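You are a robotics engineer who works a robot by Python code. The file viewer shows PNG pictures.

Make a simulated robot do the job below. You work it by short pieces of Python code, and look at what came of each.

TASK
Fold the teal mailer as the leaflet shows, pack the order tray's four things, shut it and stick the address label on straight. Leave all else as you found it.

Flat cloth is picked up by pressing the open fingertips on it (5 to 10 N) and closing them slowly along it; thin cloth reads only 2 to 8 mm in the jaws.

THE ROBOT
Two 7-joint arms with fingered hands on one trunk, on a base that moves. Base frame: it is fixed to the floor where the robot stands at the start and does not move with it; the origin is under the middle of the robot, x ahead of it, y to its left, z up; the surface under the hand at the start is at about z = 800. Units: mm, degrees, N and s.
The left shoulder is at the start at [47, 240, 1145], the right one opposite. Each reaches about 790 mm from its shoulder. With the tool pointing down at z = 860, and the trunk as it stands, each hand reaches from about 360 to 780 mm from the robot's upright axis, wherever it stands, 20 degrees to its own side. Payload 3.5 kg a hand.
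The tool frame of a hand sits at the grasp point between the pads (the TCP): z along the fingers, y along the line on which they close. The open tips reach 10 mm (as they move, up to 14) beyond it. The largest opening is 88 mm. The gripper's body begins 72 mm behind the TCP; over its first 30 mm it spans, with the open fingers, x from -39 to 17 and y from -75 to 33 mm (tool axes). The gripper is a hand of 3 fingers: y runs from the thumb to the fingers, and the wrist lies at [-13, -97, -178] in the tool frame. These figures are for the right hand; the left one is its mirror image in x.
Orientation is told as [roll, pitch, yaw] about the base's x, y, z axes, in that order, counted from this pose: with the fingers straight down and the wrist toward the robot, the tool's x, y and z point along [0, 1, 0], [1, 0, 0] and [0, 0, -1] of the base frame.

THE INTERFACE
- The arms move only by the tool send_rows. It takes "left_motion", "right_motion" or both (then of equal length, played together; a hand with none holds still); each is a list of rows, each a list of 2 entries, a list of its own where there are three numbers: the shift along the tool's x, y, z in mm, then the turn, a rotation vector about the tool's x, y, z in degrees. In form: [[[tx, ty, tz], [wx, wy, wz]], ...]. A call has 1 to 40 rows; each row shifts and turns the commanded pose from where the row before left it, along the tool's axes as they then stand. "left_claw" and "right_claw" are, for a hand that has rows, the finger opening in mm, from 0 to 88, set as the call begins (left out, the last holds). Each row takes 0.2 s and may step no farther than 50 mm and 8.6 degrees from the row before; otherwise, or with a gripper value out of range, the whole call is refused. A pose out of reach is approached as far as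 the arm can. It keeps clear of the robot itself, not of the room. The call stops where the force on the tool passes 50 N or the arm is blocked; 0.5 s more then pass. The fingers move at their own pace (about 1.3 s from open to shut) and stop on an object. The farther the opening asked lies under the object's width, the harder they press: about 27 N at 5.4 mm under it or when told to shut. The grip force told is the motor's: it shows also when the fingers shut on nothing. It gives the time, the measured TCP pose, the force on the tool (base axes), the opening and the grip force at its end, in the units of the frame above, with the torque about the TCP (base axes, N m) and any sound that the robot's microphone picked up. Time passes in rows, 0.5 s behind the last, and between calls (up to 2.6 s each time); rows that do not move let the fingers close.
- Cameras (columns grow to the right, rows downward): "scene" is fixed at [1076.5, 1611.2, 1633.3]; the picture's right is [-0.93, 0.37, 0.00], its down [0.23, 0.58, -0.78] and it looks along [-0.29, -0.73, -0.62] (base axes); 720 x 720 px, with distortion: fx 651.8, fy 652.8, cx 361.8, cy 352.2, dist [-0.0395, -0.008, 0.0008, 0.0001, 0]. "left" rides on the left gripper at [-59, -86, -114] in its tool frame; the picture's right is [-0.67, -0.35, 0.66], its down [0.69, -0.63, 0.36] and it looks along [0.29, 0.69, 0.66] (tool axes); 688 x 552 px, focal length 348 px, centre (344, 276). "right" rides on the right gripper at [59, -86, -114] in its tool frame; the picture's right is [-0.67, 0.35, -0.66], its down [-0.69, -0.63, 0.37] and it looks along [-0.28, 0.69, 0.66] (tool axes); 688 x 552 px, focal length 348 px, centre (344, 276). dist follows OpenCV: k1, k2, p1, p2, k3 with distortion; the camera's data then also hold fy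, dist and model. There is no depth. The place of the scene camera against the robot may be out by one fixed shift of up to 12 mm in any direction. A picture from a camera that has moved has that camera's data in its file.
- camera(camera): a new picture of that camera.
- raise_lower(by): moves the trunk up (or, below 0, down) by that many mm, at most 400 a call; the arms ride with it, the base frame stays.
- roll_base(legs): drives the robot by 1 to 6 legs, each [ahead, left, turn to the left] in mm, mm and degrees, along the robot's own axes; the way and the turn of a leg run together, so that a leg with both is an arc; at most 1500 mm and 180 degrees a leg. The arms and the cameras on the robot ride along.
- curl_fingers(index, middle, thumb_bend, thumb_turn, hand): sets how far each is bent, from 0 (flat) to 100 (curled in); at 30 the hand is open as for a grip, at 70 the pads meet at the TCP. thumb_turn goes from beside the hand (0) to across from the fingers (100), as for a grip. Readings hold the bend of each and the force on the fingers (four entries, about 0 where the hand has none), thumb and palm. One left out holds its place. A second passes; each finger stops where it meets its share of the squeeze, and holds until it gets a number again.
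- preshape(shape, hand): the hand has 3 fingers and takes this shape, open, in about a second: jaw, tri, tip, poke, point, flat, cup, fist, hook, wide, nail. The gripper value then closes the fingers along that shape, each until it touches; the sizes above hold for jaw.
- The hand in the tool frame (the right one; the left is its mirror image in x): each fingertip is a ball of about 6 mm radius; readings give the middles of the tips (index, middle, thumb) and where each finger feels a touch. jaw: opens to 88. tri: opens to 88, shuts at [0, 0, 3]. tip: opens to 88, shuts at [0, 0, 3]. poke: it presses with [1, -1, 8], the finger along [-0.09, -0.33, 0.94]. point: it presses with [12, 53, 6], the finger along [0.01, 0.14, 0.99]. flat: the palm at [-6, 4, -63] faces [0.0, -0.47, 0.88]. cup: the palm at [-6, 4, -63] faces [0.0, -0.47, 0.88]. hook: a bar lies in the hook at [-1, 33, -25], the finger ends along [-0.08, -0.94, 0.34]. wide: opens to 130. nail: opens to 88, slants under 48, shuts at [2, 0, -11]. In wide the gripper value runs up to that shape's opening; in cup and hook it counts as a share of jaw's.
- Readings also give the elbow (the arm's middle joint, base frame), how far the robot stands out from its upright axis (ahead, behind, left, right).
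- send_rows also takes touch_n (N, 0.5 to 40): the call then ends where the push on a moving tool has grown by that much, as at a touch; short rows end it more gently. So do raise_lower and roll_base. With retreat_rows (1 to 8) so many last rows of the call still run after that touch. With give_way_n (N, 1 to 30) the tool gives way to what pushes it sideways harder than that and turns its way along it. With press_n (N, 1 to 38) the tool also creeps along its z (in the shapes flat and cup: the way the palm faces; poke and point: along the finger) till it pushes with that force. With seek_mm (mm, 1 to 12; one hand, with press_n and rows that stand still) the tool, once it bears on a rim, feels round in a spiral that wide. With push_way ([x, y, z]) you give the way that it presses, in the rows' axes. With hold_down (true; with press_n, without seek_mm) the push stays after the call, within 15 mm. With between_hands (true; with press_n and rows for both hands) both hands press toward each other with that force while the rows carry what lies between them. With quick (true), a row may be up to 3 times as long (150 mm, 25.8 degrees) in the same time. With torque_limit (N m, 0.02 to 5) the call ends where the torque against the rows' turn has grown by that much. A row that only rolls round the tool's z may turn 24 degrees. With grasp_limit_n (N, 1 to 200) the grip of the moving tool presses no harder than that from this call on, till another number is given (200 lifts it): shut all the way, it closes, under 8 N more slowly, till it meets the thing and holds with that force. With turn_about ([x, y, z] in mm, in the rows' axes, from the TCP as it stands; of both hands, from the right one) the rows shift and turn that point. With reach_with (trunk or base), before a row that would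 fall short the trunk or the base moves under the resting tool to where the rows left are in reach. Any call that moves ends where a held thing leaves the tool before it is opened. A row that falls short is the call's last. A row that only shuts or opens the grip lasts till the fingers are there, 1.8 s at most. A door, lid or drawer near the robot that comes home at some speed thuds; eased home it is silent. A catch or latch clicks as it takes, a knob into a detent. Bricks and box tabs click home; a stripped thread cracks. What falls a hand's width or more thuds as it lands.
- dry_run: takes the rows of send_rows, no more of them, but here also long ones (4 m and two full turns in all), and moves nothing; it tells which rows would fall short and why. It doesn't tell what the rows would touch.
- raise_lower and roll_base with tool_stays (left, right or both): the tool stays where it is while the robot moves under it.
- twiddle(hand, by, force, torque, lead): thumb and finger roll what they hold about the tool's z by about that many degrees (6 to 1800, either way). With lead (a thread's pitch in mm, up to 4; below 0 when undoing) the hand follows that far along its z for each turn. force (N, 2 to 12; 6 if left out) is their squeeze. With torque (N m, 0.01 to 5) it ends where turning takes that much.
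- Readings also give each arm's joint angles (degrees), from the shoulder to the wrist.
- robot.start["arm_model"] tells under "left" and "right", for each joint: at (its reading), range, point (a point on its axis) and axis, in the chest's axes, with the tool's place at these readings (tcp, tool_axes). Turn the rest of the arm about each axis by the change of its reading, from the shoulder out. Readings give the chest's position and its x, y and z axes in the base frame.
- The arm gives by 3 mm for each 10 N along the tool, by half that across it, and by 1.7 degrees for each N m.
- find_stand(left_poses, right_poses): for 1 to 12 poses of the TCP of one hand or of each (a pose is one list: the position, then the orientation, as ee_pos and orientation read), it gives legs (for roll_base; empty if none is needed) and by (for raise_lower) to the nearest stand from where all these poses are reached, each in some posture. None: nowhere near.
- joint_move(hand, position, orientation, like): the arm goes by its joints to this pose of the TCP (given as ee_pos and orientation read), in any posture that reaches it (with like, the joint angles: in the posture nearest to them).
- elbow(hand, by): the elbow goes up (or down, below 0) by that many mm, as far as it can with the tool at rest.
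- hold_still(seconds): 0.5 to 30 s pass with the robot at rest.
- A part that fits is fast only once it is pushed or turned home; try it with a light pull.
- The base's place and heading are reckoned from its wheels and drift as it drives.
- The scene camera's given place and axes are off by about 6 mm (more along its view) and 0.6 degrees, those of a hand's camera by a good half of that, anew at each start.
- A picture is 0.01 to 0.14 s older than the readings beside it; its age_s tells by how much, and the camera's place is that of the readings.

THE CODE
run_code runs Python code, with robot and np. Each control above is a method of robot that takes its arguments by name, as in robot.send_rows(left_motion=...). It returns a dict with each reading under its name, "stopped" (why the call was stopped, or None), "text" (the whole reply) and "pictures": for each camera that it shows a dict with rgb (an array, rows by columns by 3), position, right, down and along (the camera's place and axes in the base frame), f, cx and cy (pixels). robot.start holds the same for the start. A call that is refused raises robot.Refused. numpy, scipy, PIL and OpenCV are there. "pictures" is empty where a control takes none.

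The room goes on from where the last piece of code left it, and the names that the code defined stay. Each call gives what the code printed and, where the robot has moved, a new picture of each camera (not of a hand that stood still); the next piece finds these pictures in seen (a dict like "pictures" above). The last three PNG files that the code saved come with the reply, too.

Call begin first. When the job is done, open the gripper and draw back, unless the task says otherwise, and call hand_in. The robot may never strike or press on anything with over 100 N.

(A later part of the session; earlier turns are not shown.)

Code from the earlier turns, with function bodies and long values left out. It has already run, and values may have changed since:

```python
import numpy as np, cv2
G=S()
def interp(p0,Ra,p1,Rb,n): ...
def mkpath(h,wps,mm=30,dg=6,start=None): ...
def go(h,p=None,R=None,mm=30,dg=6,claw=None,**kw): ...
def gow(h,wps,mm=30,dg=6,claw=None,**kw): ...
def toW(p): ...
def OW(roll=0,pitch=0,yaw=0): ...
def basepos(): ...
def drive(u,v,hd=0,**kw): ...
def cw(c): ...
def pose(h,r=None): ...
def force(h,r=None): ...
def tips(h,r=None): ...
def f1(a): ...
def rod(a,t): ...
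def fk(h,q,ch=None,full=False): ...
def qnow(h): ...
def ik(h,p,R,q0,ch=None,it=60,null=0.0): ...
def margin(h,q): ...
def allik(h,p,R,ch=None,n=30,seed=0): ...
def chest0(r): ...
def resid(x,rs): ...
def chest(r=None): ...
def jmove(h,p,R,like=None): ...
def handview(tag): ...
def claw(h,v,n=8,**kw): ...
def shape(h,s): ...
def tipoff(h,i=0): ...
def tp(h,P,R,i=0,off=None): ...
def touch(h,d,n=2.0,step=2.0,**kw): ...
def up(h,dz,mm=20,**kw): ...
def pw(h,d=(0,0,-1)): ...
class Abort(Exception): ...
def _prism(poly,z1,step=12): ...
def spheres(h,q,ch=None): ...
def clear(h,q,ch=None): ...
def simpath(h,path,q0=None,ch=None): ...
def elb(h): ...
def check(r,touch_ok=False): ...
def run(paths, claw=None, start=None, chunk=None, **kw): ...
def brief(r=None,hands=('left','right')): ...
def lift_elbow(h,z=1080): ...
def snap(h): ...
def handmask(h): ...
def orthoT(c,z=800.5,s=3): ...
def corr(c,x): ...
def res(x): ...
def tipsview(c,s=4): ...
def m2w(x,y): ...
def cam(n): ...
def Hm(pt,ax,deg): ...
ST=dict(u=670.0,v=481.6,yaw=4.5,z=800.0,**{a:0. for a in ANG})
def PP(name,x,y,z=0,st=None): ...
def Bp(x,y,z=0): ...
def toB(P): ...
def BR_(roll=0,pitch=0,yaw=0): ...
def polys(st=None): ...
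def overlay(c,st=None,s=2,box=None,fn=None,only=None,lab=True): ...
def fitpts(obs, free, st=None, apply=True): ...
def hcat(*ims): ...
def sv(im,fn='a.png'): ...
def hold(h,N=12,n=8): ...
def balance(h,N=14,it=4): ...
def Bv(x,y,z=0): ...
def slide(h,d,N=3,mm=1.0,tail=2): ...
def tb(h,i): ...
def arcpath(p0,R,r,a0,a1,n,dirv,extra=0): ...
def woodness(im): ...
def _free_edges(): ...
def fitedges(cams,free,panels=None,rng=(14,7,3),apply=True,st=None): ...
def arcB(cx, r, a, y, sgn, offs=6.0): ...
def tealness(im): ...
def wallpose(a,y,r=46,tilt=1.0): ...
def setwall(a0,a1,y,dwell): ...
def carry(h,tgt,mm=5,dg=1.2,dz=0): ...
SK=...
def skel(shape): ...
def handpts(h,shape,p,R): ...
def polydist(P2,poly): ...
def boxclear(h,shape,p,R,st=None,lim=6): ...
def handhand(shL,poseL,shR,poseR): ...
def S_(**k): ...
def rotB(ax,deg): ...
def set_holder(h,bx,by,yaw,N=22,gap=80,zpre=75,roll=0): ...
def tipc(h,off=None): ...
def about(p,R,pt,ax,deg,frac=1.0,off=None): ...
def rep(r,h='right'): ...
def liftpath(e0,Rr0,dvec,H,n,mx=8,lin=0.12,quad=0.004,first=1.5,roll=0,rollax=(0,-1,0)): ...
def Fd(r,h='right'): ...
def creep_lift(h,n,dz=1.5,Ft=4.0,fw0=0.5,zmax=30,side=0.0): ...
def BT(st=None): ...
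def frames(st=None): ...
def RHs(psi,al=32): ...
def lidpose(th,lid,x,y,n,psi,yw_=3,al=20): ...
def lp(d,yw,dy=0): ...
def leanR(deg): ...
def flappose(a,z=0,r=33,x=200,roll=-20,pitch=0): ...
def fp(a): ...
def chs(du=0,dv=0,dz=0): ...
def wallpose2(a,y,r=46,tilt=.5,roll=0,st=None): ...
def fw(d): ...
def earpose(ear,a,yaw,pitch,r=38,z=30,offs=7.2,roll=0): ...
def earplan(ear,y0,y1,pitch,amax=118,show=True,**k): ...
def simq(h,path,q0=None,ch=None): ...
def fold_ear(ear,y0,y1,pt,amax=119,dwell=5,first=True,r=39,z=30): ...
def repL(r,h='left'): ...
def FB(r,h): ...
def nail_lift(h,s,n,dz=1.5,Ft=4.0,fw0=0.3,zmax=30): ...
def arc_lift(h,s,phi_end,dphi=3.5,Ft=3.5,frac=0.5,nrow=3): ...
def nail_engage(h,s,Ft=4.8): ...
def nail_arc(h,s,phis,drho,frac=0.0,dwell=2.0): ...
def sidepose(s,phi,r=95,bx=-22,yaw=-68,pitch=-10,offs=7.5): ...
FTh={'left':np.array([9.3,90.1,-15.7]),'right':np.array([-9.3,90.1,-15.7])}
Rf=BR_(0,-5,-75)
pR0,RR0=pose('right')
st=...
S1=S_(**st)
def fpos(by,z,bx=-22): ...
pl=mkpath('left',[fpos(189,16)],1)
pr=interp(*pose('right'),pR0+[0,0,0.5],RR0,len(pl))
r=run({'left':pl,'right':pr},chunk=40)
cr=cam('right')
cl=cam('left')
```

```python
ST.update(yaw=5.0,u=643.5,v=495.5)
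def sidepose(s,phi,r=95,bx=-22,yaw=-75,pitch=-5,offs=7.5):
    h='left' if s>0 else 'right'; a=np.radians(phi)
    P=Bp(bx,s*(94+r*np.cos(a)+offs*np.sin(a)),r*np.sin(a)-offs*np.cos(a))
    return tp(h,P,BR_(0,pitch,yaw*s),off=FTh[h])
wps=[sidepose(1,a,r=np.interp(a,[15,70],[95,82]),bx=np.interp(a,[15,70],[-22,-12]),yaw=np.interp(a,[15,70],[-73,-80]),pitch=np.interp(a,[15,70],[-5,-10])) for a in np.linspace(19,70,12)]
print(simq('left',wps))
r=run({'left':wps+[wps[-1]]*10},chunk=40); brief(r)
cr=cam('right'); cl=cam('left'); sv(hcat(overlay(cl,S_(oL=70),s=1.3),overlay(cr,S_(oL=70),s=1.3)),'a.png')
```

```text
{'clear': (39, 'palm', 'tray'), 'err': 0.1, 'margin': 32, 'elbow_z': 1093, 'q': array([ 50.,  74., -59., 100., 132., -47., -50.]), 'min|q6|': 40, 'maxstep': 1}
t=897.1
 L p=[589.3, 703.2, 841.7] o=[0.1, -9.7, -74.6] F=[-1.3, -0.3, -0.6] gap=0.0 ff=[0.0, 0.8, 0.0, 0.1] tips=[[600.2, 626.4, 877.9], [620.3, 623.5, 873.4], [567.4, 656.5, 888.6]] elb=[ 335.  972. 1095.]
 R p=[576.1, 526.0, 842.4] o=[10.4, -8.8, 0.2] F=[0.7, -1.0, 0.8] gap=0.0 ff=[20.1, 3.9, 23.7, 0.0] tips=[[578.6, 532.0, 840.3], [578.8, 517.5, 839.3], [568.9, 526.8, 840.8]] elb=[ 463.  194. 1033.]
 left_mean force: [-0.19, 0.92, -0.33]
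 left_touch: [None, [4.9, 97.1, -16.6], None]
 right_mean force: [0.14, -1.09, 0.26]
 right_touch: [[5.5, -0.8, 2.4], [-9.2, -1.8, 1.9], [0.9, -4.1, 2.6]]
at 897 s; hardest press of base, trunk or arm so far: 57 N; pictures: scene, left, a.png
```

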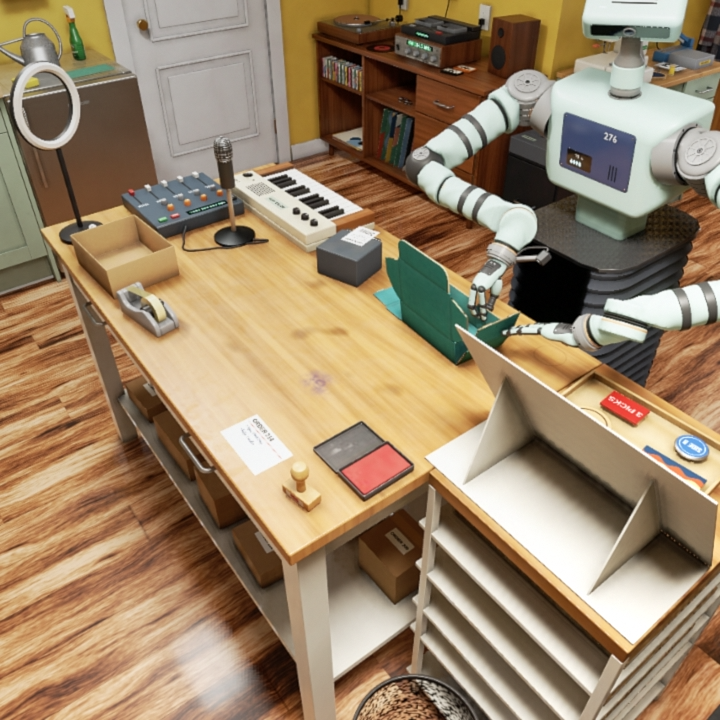

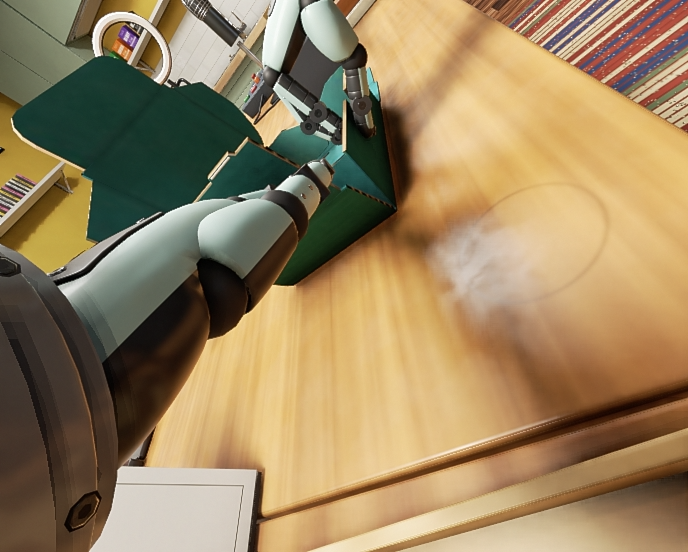

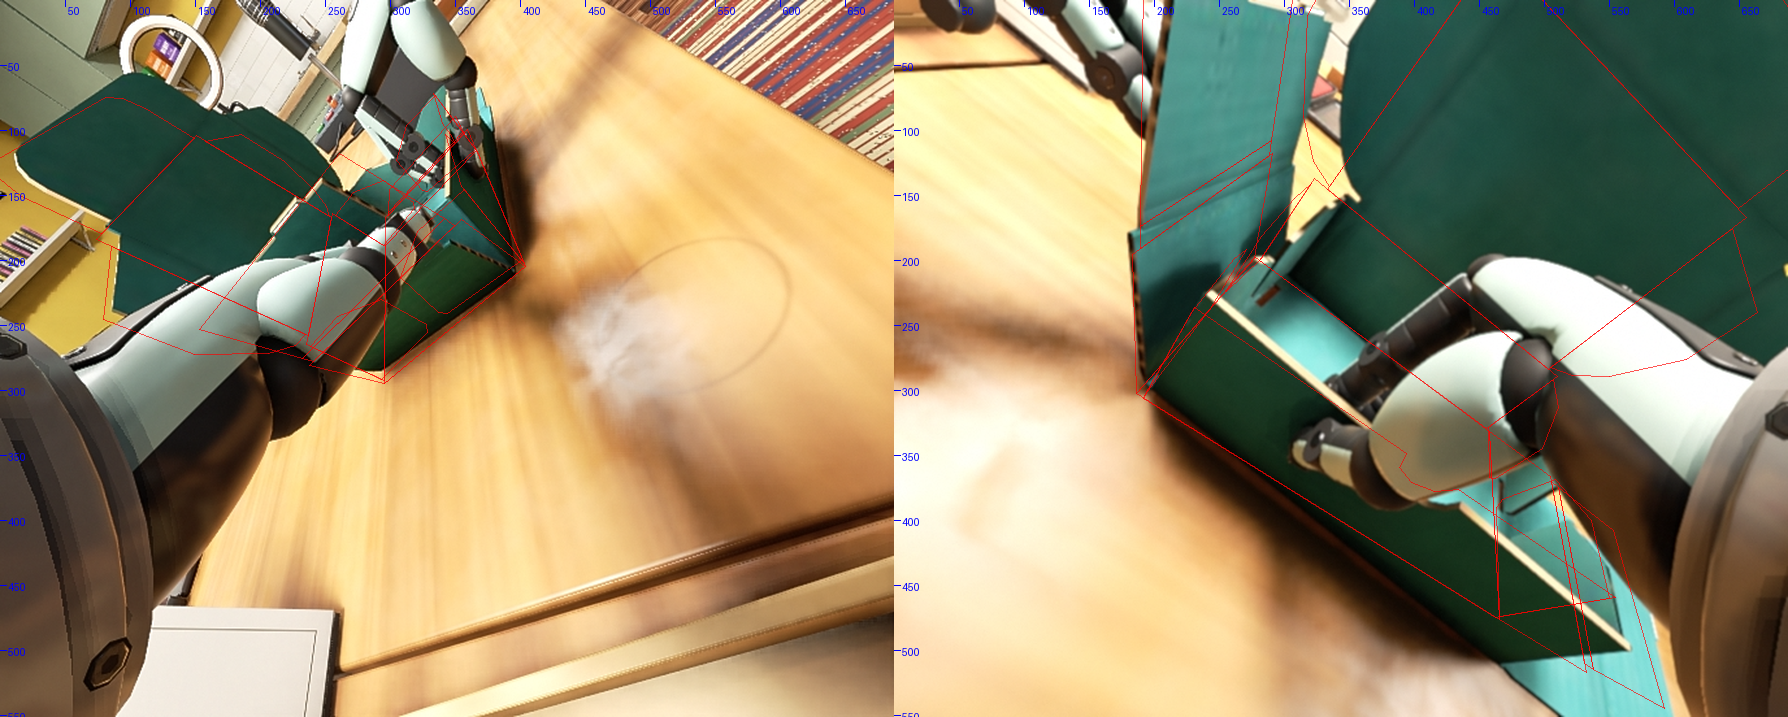

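```python
wps=[sidepose(1,a,r=82,bx=-12,yaw=-80,pitch=-10) for a in np.linspace(64,32,6)]
r=run({'left':wps},chunk=40); print(r['left_finger forces'])
claw('right',36,5); p,R=pose('right'); gow('right',[(p+[0,0,50],R),(Bp(-20,-40,115),BR_(0,-3,45))],mm=20,claw=60)
cr=cam('right'); cl=cam('left'); ST.update(u=643,v=488,yaw=-2,oL=45,F=80)
fitedges([cl,cr],['u','v','yaw','oL'],panels=['base','oL','oR','iR'],rng=(14,8,4))
sv(hcat(overlay(cl,s=1.3),overlay(cr,s=1.3)),'a.png')
```

```text
[0.0, 0.0, 0.0, 0.1, 0.0, 0.0]
{'u': 643.7, 'v': 490.5, 'yaw': -1.3, 'oL': 12.5} n 66 med 0.72
at 905 s; hardest press of base, trunk or arm so far: 57 N; pictures: scene, right, left, a.png
```

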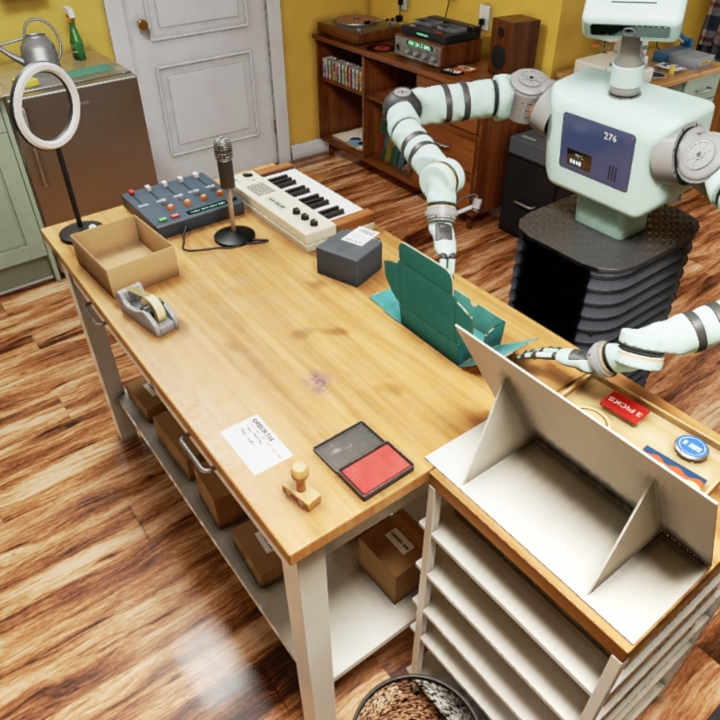

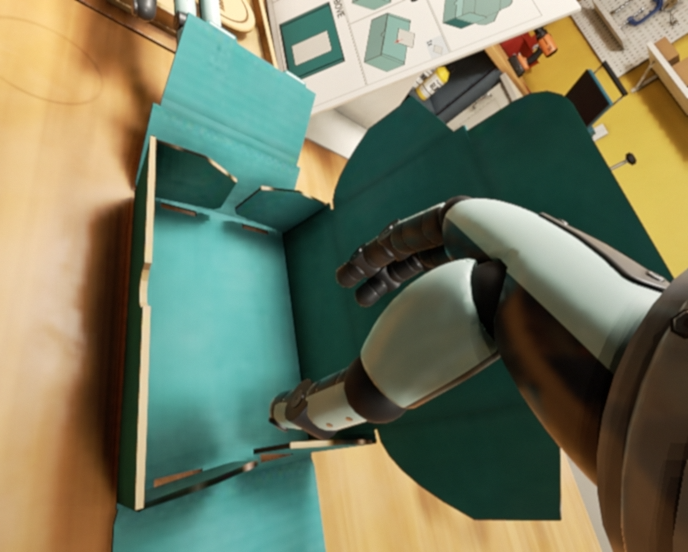

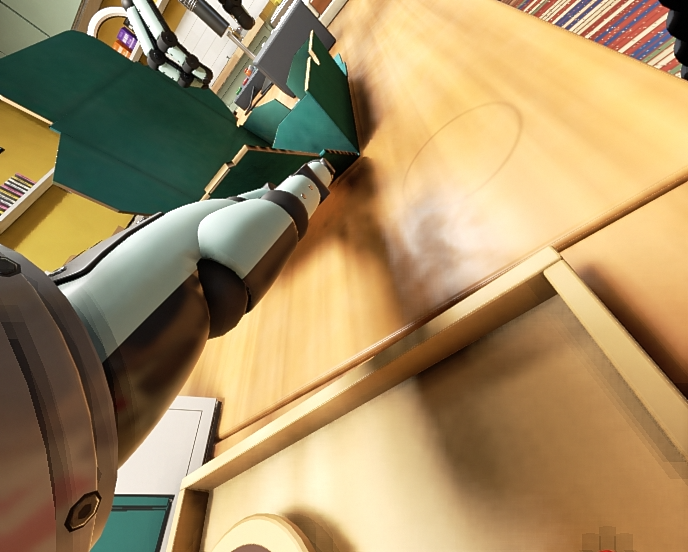

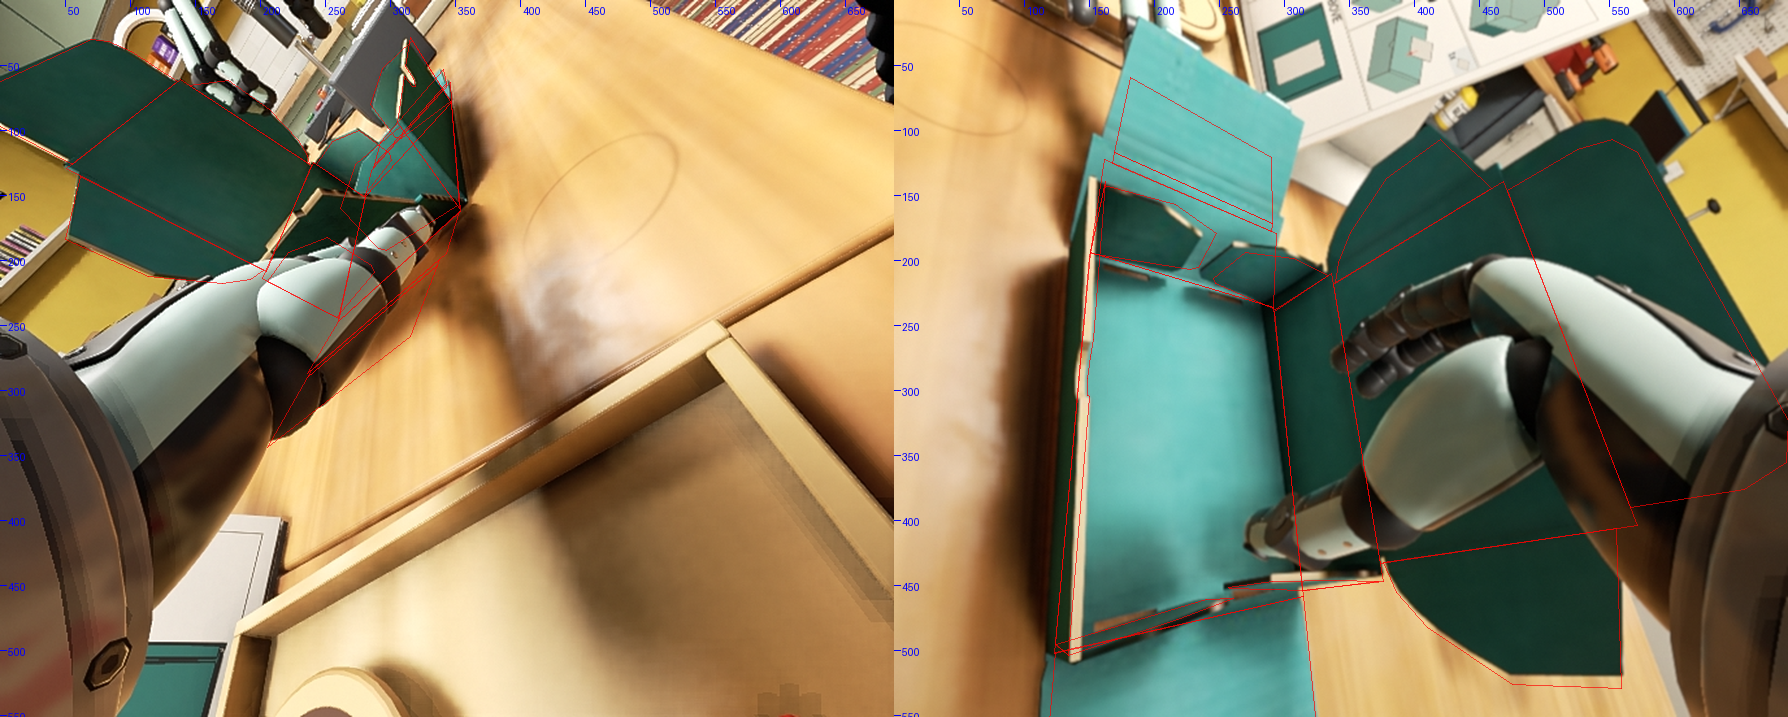

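```python
ST.update(oL=38,sL=3,iL=3)
obs=[(cr,'iL',-53.3,216.7,186,14),(cr,'iL',53.3,216.7,315,94),(cr,'oL',-60.3,153,154,104),(cr,'F',-118.4,91.2,153,137),(cr,'F',-118.4,-91.2,139,507),(cr,'base',60.5,91,284,233),(cr,'eFL',-101.5,147.3,236,181),(cr,'eBL',99.5,146.3,263,188),(cr,'eBL',67.5,146.3,236,210),(cr,'B',117.5,90.8,329,206),(cr,'dR',209.5,-132.3,559,519),(cr,'dL',209.5,132.3,409,95),(cr,'oR',60.3,-94,312,453),(cr,'oR',-60.3,-94,119,504),
(cl,'iL',-53.3,216.7,245,147),(cl,'oL',-60.3,94,359,155),(cl,'dL',209.5,132.3,53,182),(cl,'F',-118.4,91.2,305,92),(cl,'F',-118.4,-91.2,312,31)]
fitpts(obs,['u','v','yaw','oL','iL','F','B','lid','eFL','eBL'])
sv(hcat(overlay(cl,s=2.2,box=(0,0,400,300)),overlay(cr,s=1.7,box=(100,0,600,552))),'a.png')
```

```text
{'u': 638.3, 'v': 491.9, 'yaw': 0.7, 'oL': 36.4, 'iL': 4.1, 'F': 84.3, 'B': 82.2, 'lid': 0.8, 'eFL': 90.1, 'eBL': 89.2} res [ 4.5 -0.3  0.3 -0.6  1.6  1.4  1.8 -0.   1.5 -1.7 -0.1  0.4  2.4 -0.2
 -0.4  0.9  0.9 -1.   0.5 -1.7 -3.5 -1.2  2.8  2.5 -0.6  0.9 -0.5  0.6
  3.8 -1.2  2.5 -1.1 -2.7 -3.5  3.6 -4.   1.4 -1.4]
at 905 s; hardest press of base, trunk or arm so far: 57 N; pictures: a.png
```

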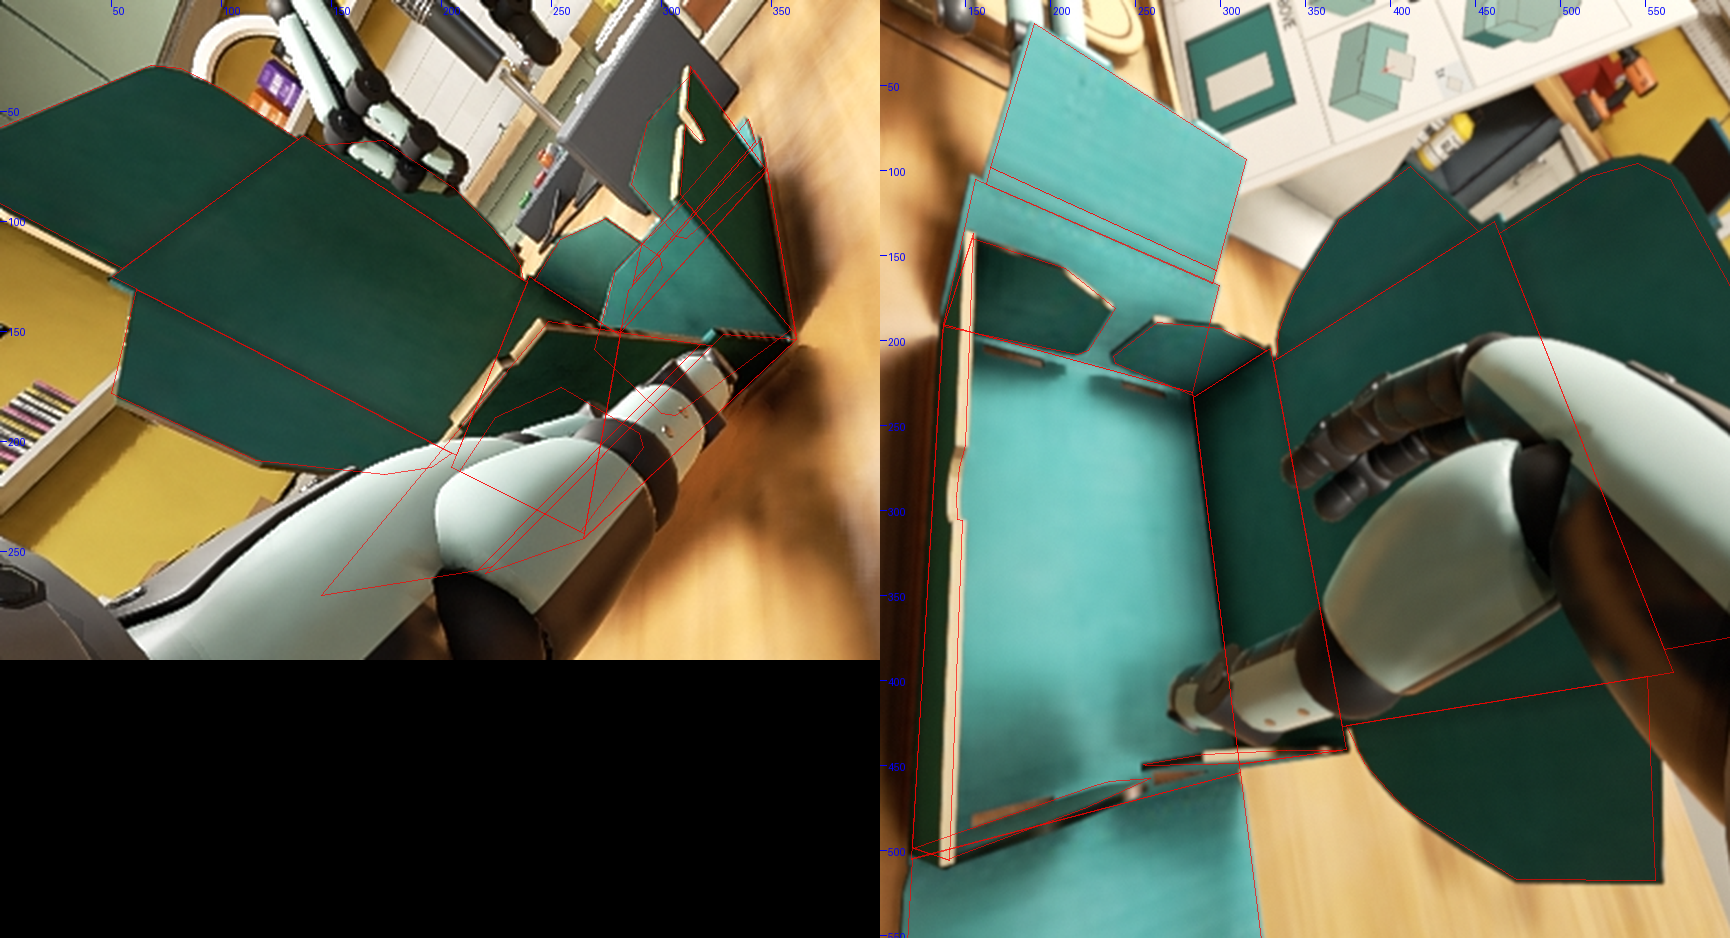

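```python
ST.update(F=83)
set_holder('right',-2,-38,55,N=20,gap=60,zpre=90)
wps=[sidepose(1,a,r=np.interp(a,[32,90],[80,56]),bx=-3,yaw=np.interp(a,[32,90],[-80,-86]),pitch=-10) for a in np.linspace(32,90,14)]
print(simq('left',wps))
r=run({'left':mkpath('left',[wps[0]],5)+wps[1:]+[wps[-1]]*5},chunk=40); print(f1(FB(r,'left')),r['left_finger forces'],r.get('left_touch'),f1(toB(tips('left')[1])))
cr=cam('right'); cl=cam('left'); ST.update(oL=89,sL=0,iL=3); sv(hcat(overlay(cl,s=1.3),overlay(cr,s=1.3)),'a.png')
```

```text
thD-base:2i midD-base:2i idxD-base:3i thD-table:4
0.5980582524271845 [0.0, 6.6, 0.0, 0.0, 14.0, 0.0]
t=912.7
 R p=[637.8, 456.5, 812.7] o=[-0.1, -0.3, 55.4] F=[0.1, -1.1, 20.6] gap=61.7 ff=[0.0, 6.6, 14.0, 0.0] tips=[[653.8, 488.3, 808.6], [666.2, 480.9, 809.6], [616.8, 425.9, 809.6]] elb=[ 464.  131. 1086.]
 left_mean force: [-0.02, -0.2, 0.0]
 right_mean force: [1.01, -0.54, 19.38]
 right_still pressing with: 20
 right_touch: [None, [-7.6, 36.1, 10.0], [2.8, -42.5, 8.3]]
{'clear': (42, 'palm', 'tray'), 'err': 0.1, 'margin': 22, 'elbow_z': 1064, 'q': array([ 55.,  62., -60.,  85., 138., -61., -57.]), 'min|q6|': 59, 'maxstep': 1}
[-0.3, 1.4, 6.3] [0.1, 9.8, 0.1, 0.1, 0.0, 0.1] [None, [7.7, 97.7, -19.7], None] [-2.4, 99.6, 65.8]
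at 918 s; hardest press of base, trunk or arm so far: 57 N; pictures: scene, right, left, a.png
```

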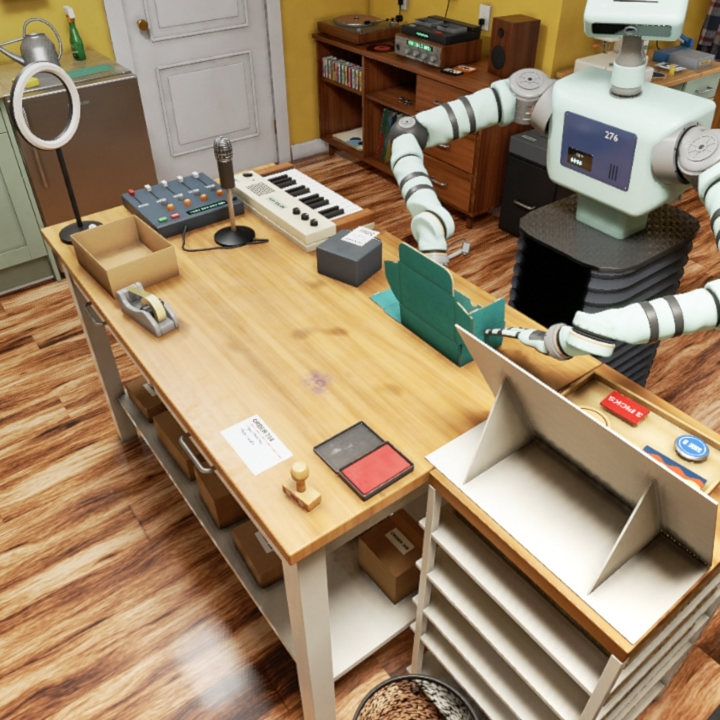

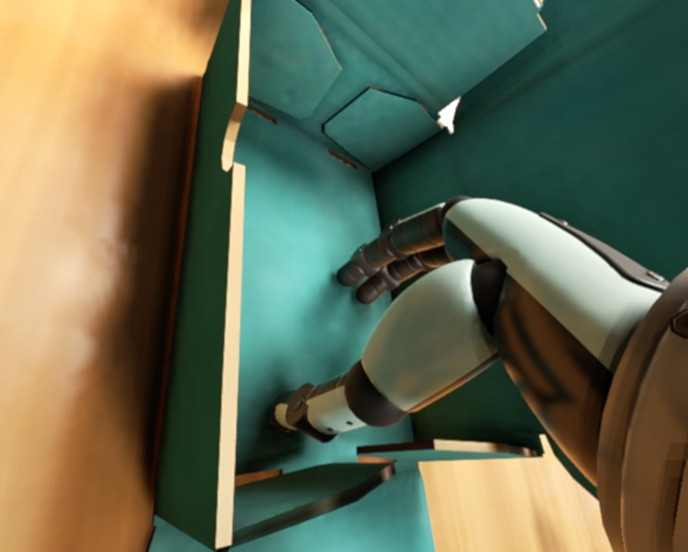

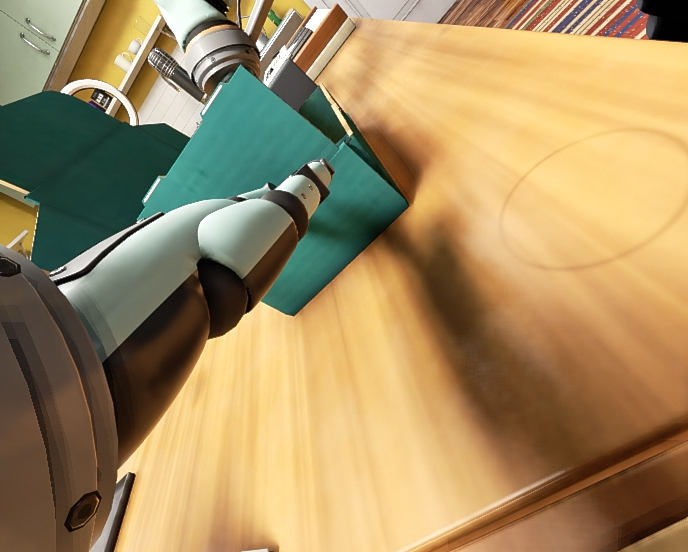

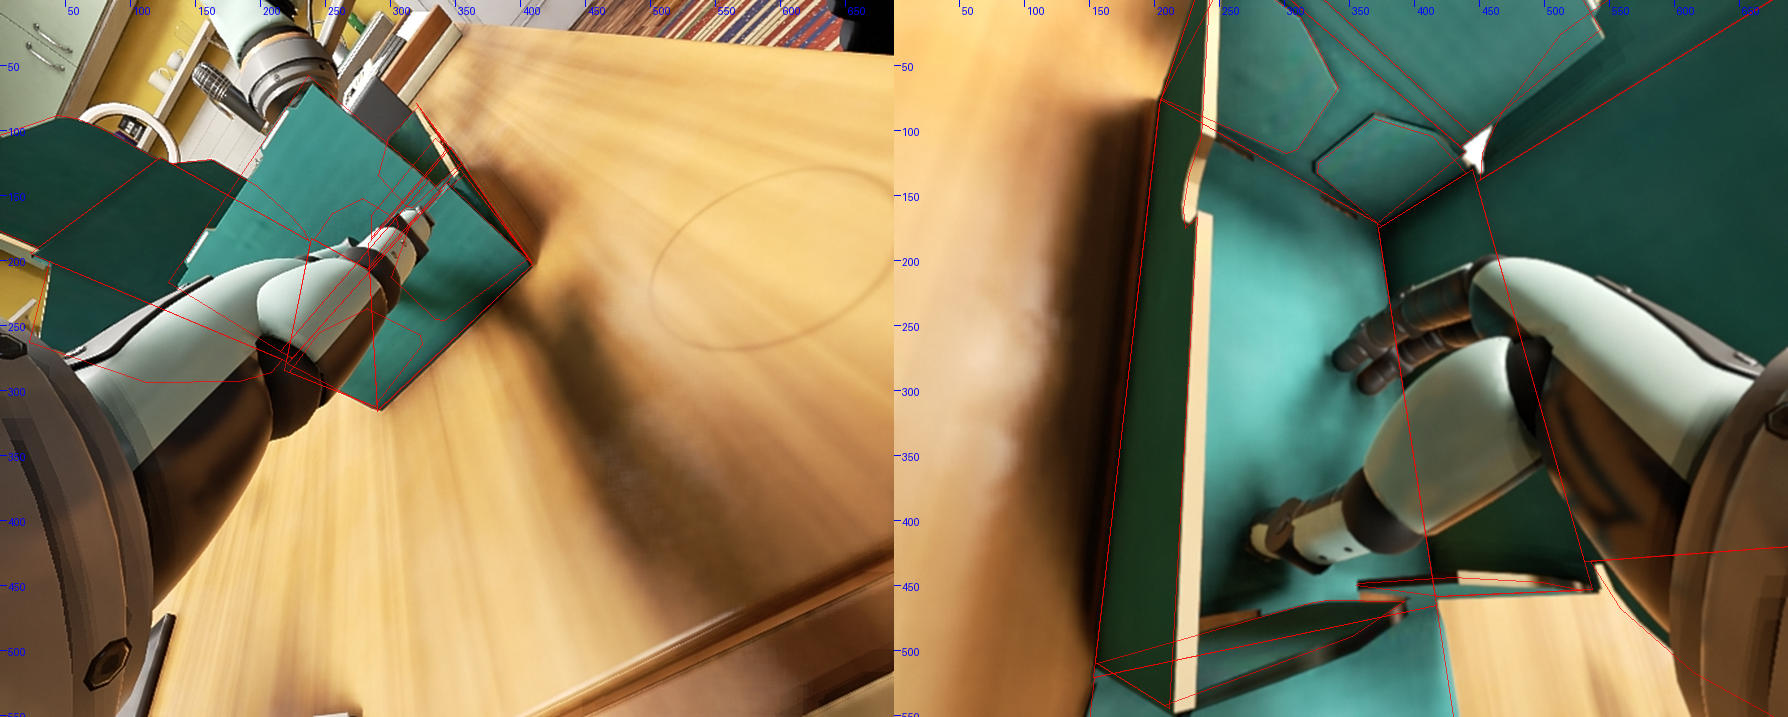

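```python
p,R=pose('left'); r=run({'left':[(p+[0,0,5],R)]*25},chunk=40); print(f1(FB(r,'left')),r['left_finger forces'])
gow('left',[(p+Bv(0,25,5),R),(p+Bv(0,70,35),R)],mm=10)
shape('left','jaw'); claw('left',50,5,grasp_limit_n=200); print(G.last['left_fingertips'])
def ftip(g): return np.array([0,6+43.5*g/88,2.6])
def rollpose(s,o,T,g=50,d=40,pitch=None,bx=-3,yaw=-88,offs=7.2,sfrac=0.5):
    n='L' if s>0 else 'R'; h='left' if s>0 else 'right'
    st=S_(**{'o'+n:o,'s'+n:T*sfrac,'i'+n:T*(1-sfrac)})
    if pitch is None: pitch=np.interp(T,[0,90,130,180],[-22,-12,0,5])
    return tp(h,PP('i'+n,bx,s*(160+d),-offs,st),BR_(0,pitch,yaw*s),off=ftip(g)),st
pa=[]
for o,T,g in [(50,0,50),(65,0,50),(80,5,50),(90,10,50),(90,45,50),(90,70,50),(90,90,50),(90,110,50),(90,130,38),(90,150,28),(90,165,19),(90,180,9)]:
    q,st=rollpose(1,o,T,g); pa.append(q); print(o,T,g,f1(toB(q[0])),boxclear('left','jaw%d'%g,*q,st,lim=7),handhand('jaw%d'%g,q,'jaw60',pose('right')))
print(simq('left',mkpath('left',pa,10,4)))
cr=cam('right'); cl=cam('left'); sv(hcat(overlay(cl,S_(oL=65),s=1.3),overlay(cr,S_(oL=65),s=1.3)),'a.png')
```

```text
[-0.5, 1.1, 6.5] [0.0, 8.6, 0.1, 0.0, 0.0, 0.0]
[[-4.3, 30.1, 3.0], [9.0, 31.1, 3.3], [0.3, -30.8, 3.0]]
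50 0 50 [-4.0, 197.1, 67.5] midM-iL:-7o midD-iL:-7o idxM-iL:-0o idxD-iL:0o midD/midP:165
65 0 50 [-4.0, 174.8, 83.9] midM-iL:-4o midD-iL:-3o idxD-iL:1o idxM-iL:4o midD/idxP:145
80 5 50 [-4.0, 145.3, 95.5] midD-iL:1o idxD-iL:1o midM-iL:1o midD/idxP:117
90 10 50 [-4.0, 123.1, 98.1] midD-iL:0o idxD-iL:1o midM-iL:5o midD/idxP:96
90 45 50 [-4.1, 98.2, 92.3] midD-iL:0o idxD-iL:1o midD/idxP:69
90 70 50 [-4.1, 85.3, 80.2] midD-iL:0o idxD-iL:1o midD/idxP:54
90 90 50 [-4.1, 79.6, 67.3] midD-iL:0o idxD-iL:1o midD/idxP:47
90 110 50 [-4.1, 79.0, 55.5] midD-iL:0o idxD-iL:1o midP/idxP:44
90 130 38 [-3.9, 77.2, 44.4] thD-eFL:6o thD-oL:3o thM-oL:4o thM-sL:4o thD-sL:5o midD-iL:0o idxD-iL:1o midP/idxP:40
90 150 28 [-3.7, 80.7, 33.1] thD-eFL:5o thM-eFL:7o thD-oL:1o thM-oL:3o thM-sL:4o thD-sL:6i midD-iL:0o idxD-iL:1o idxM-iL:4o midP/idxP:45
90 165 19 [-3.5, 84.9, 26.7] thD-eFL:4o thM-eFL:7o thD-oL:1o thM-oL:3o thM-sL:5i midD-iL:0o idxD-iL:1o idxM-iL:1o midP/idxP:50
90 180 9 [-3.4, 90.0, 22.5] idxM-eFL:3i idxD-eFL:3i thD-eFL:4o midD-eBL:5i thD-oL:1o thM-oL:3o idxM-oL:6i idxD-oL:6i idxP-sL:5i idxM-sL:6i idxM-iL:-1o idxD-iL:-1o midD-iL:0o idxP-iL:4o midM-iL:6o midP/idxP:57
{'clear': (87, 'palm', 'table'), 'err': 0.2, 'margin': 10, 'elbow_z': 1058, 'q': array([ 73.,  48., -77.,  84., 119., -58., -32.]), 'min|q6|': 56, 'maxstep': 3}
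at 929 s; hardest press of base, trunk or arm so far: 57 N; pictures: scene, left, a.png
```

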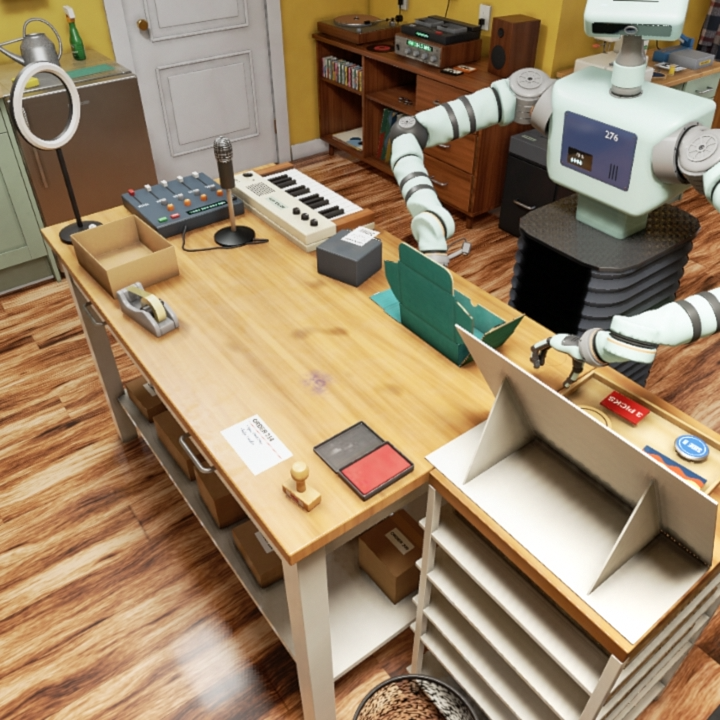

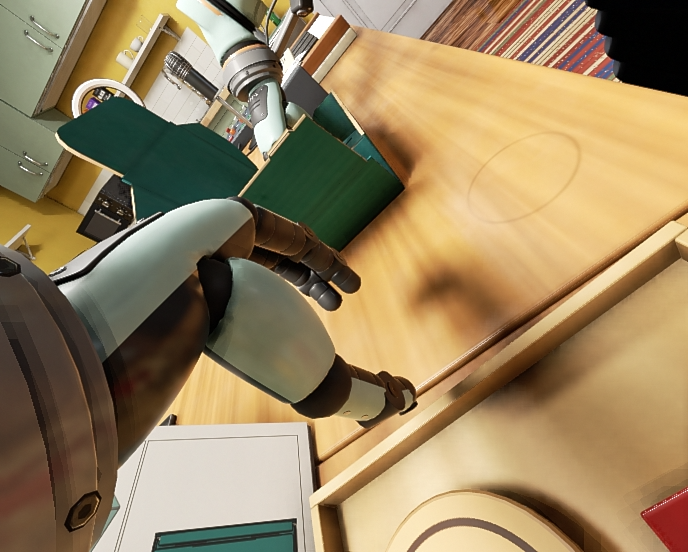

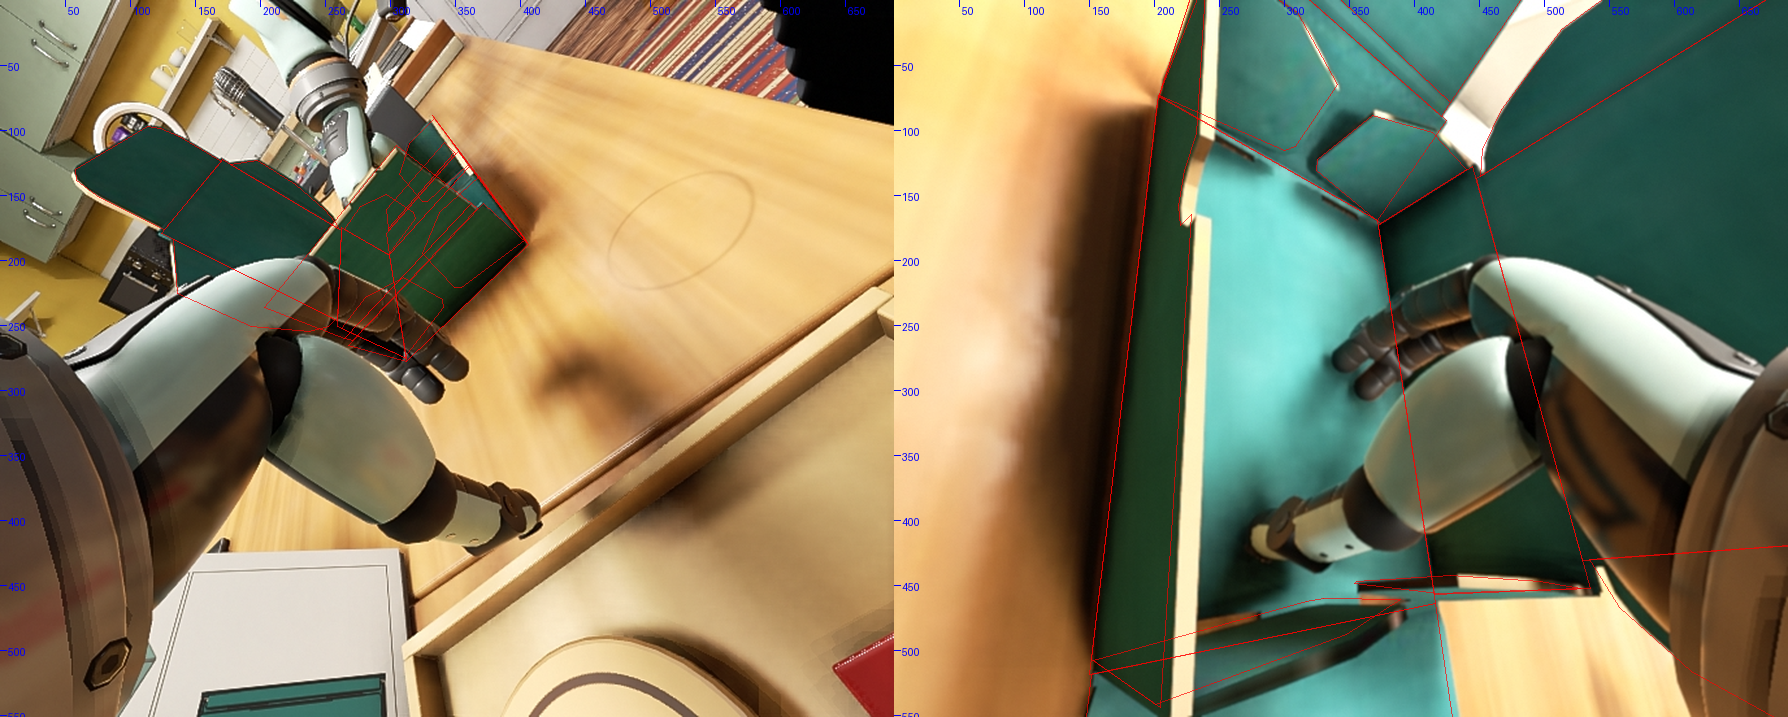

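```python
def rollrep(r,h):
    T=tips(h); print('F',f1(FB(r,h)),r[h+'_finger forces'][:2]+r[h+'_finger forces'][4:5],'tips',f1([toB(t) for t in T]),[ (k,r[k]) for k in r if 'sound' in k or 'heard' in k])
go('left',*rollpose(1,55,0)[0],mm=12)
for seq in ([(62,0),(68,0),(74,2),(80,5),(85,8),(90,10)],[(90,T) for T in range(18,55,7)],[(90,T) for T in range(60,92,6)]):
    pa=[rollpose(1,o,T)[0] for o,T in seq]; r=run({'left':pa+[pa[-1]]*3},chunk=40); rollrep(r,'left')
cr=cam('right'); cl=cam('left'); ST.update(oL=90,sL=45,iL=45); sv(hcat(overlay(cl,s=1.3),overlay(cr,s=1.3)),'a.png')
```

```text
F [0.1, 0.5, -0.1] [0.0, 0.7, 0.0] tips [[-7.7, 94.6, 105.8], [5.6, 94.4, 105.4], [-4.8, 151.4, 83.7]] []
F [-0.1, 1.8, 1.0] [1.8, 0.0, 0.0] tips [[-7.7, 61.6, 96.0], [5.7, 61.9, 95.5], [-4.7, 121.0, 78.3]] []
F [-0.4, 0.9, 2.0] [0.0, 1.9, 0.0] tips [[-7.4, 48.2, 70.9], [6.7, 49.1, 70.2], [-4.5, 108.6, 57.5]] []
at 936 s; hardest press of base, trunk or arm so far: 57 N; pictures: scene, left, a.png
```

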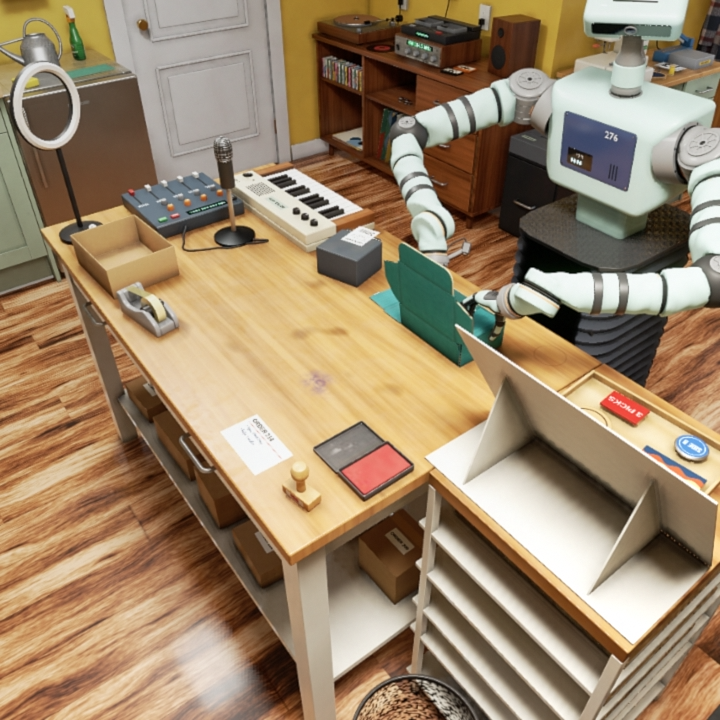

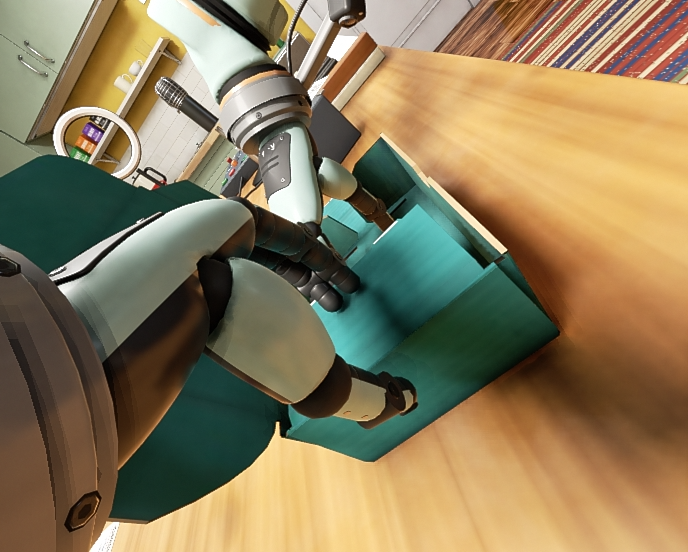

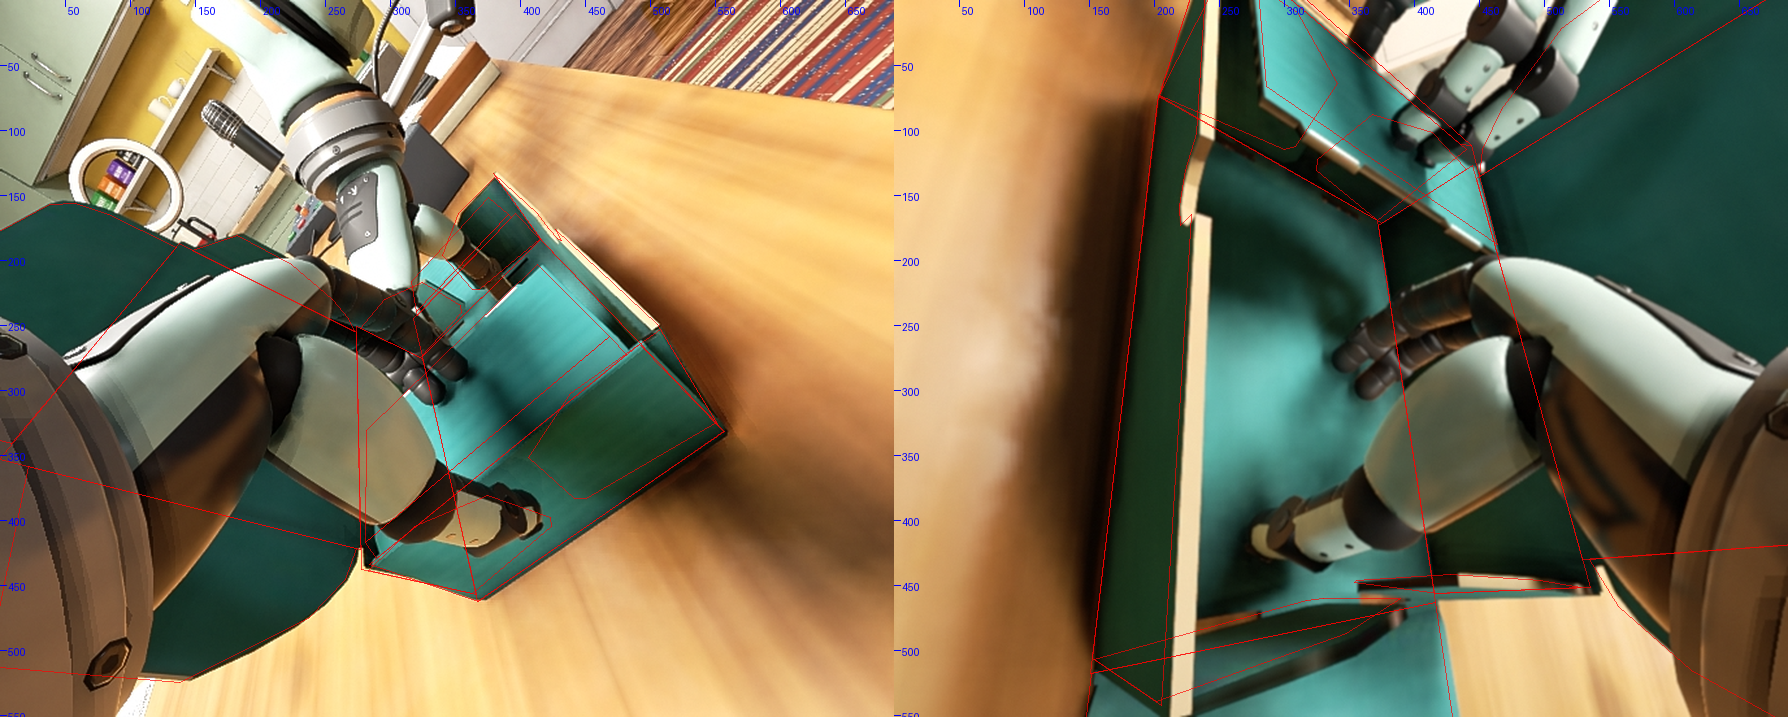

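```python
def rp(s,T,g,d=39,**k): return rollpose(s,90,T,g,d=d,sfrac=min(0.9,90/T),**k)[0]
def roll_stage(s,Ts,g,**kw):
    h='left' if s>0 else 'right'; pa=[rp(s,T,g) for T in Ts]
    r=run({h:pa+[pa[-1]]*3},claw={h:g} if abs(g-G.gap)>1 else None,chunk=40,**kw); G.gap=g; print(Ts[-1],g,end=' '); rollrep(r,h); return r
G.gap=50
roll_stage(1,[92,98,104,110,116],50)
roll_stage(1,[120,125,130],42,grasp_limit_n=15)
roll_stage(1,[135,140],35)
roll_stage(1,[145,150],29)
cr=cam('right'); cl=cam('left'); ST.update(oL=90,sL=90,iL=60); sv(hcat(overlay(cl,s=1.3),overlay(cr,s=1.3)),'a.png')
```

```text
116 50 F [0.1, -0.8, 2.6] [0.0, 2.3, 0.0] tips [[-6.2, 48.5, 48.9], [7.5, 48.3, 47.0], [-4.0, 110.2, 43.8]] []
130 42 F [0.4, -1.1, 1.8] [0.0, 2.1, 0.1] tips [[-10.4, 54.2, 38.1], [4.2, 54.0, 38.2], [-6.2, 108.5, 40.1]] []
140 35 F [-0.7, 0.1, 1.9] [0.7, 1.1, 2.5] tips [[-9.4, 57.3, 32.4], [4.3, 56.3, 32.9], [-5.2, 99.9, 34.6]] []
150 29 F [0.1, 1.5, 2.6] [0.8, 0.8, 0.6] tips [[-8.1, 61.9, 30.1], [5.5, 62.2, 29.0], [-4.4, 100.7, 32.0]] []
at 942 s; hardest press of base, trunk or arm so far: 57 N; pictures: scene, left, a.png
```

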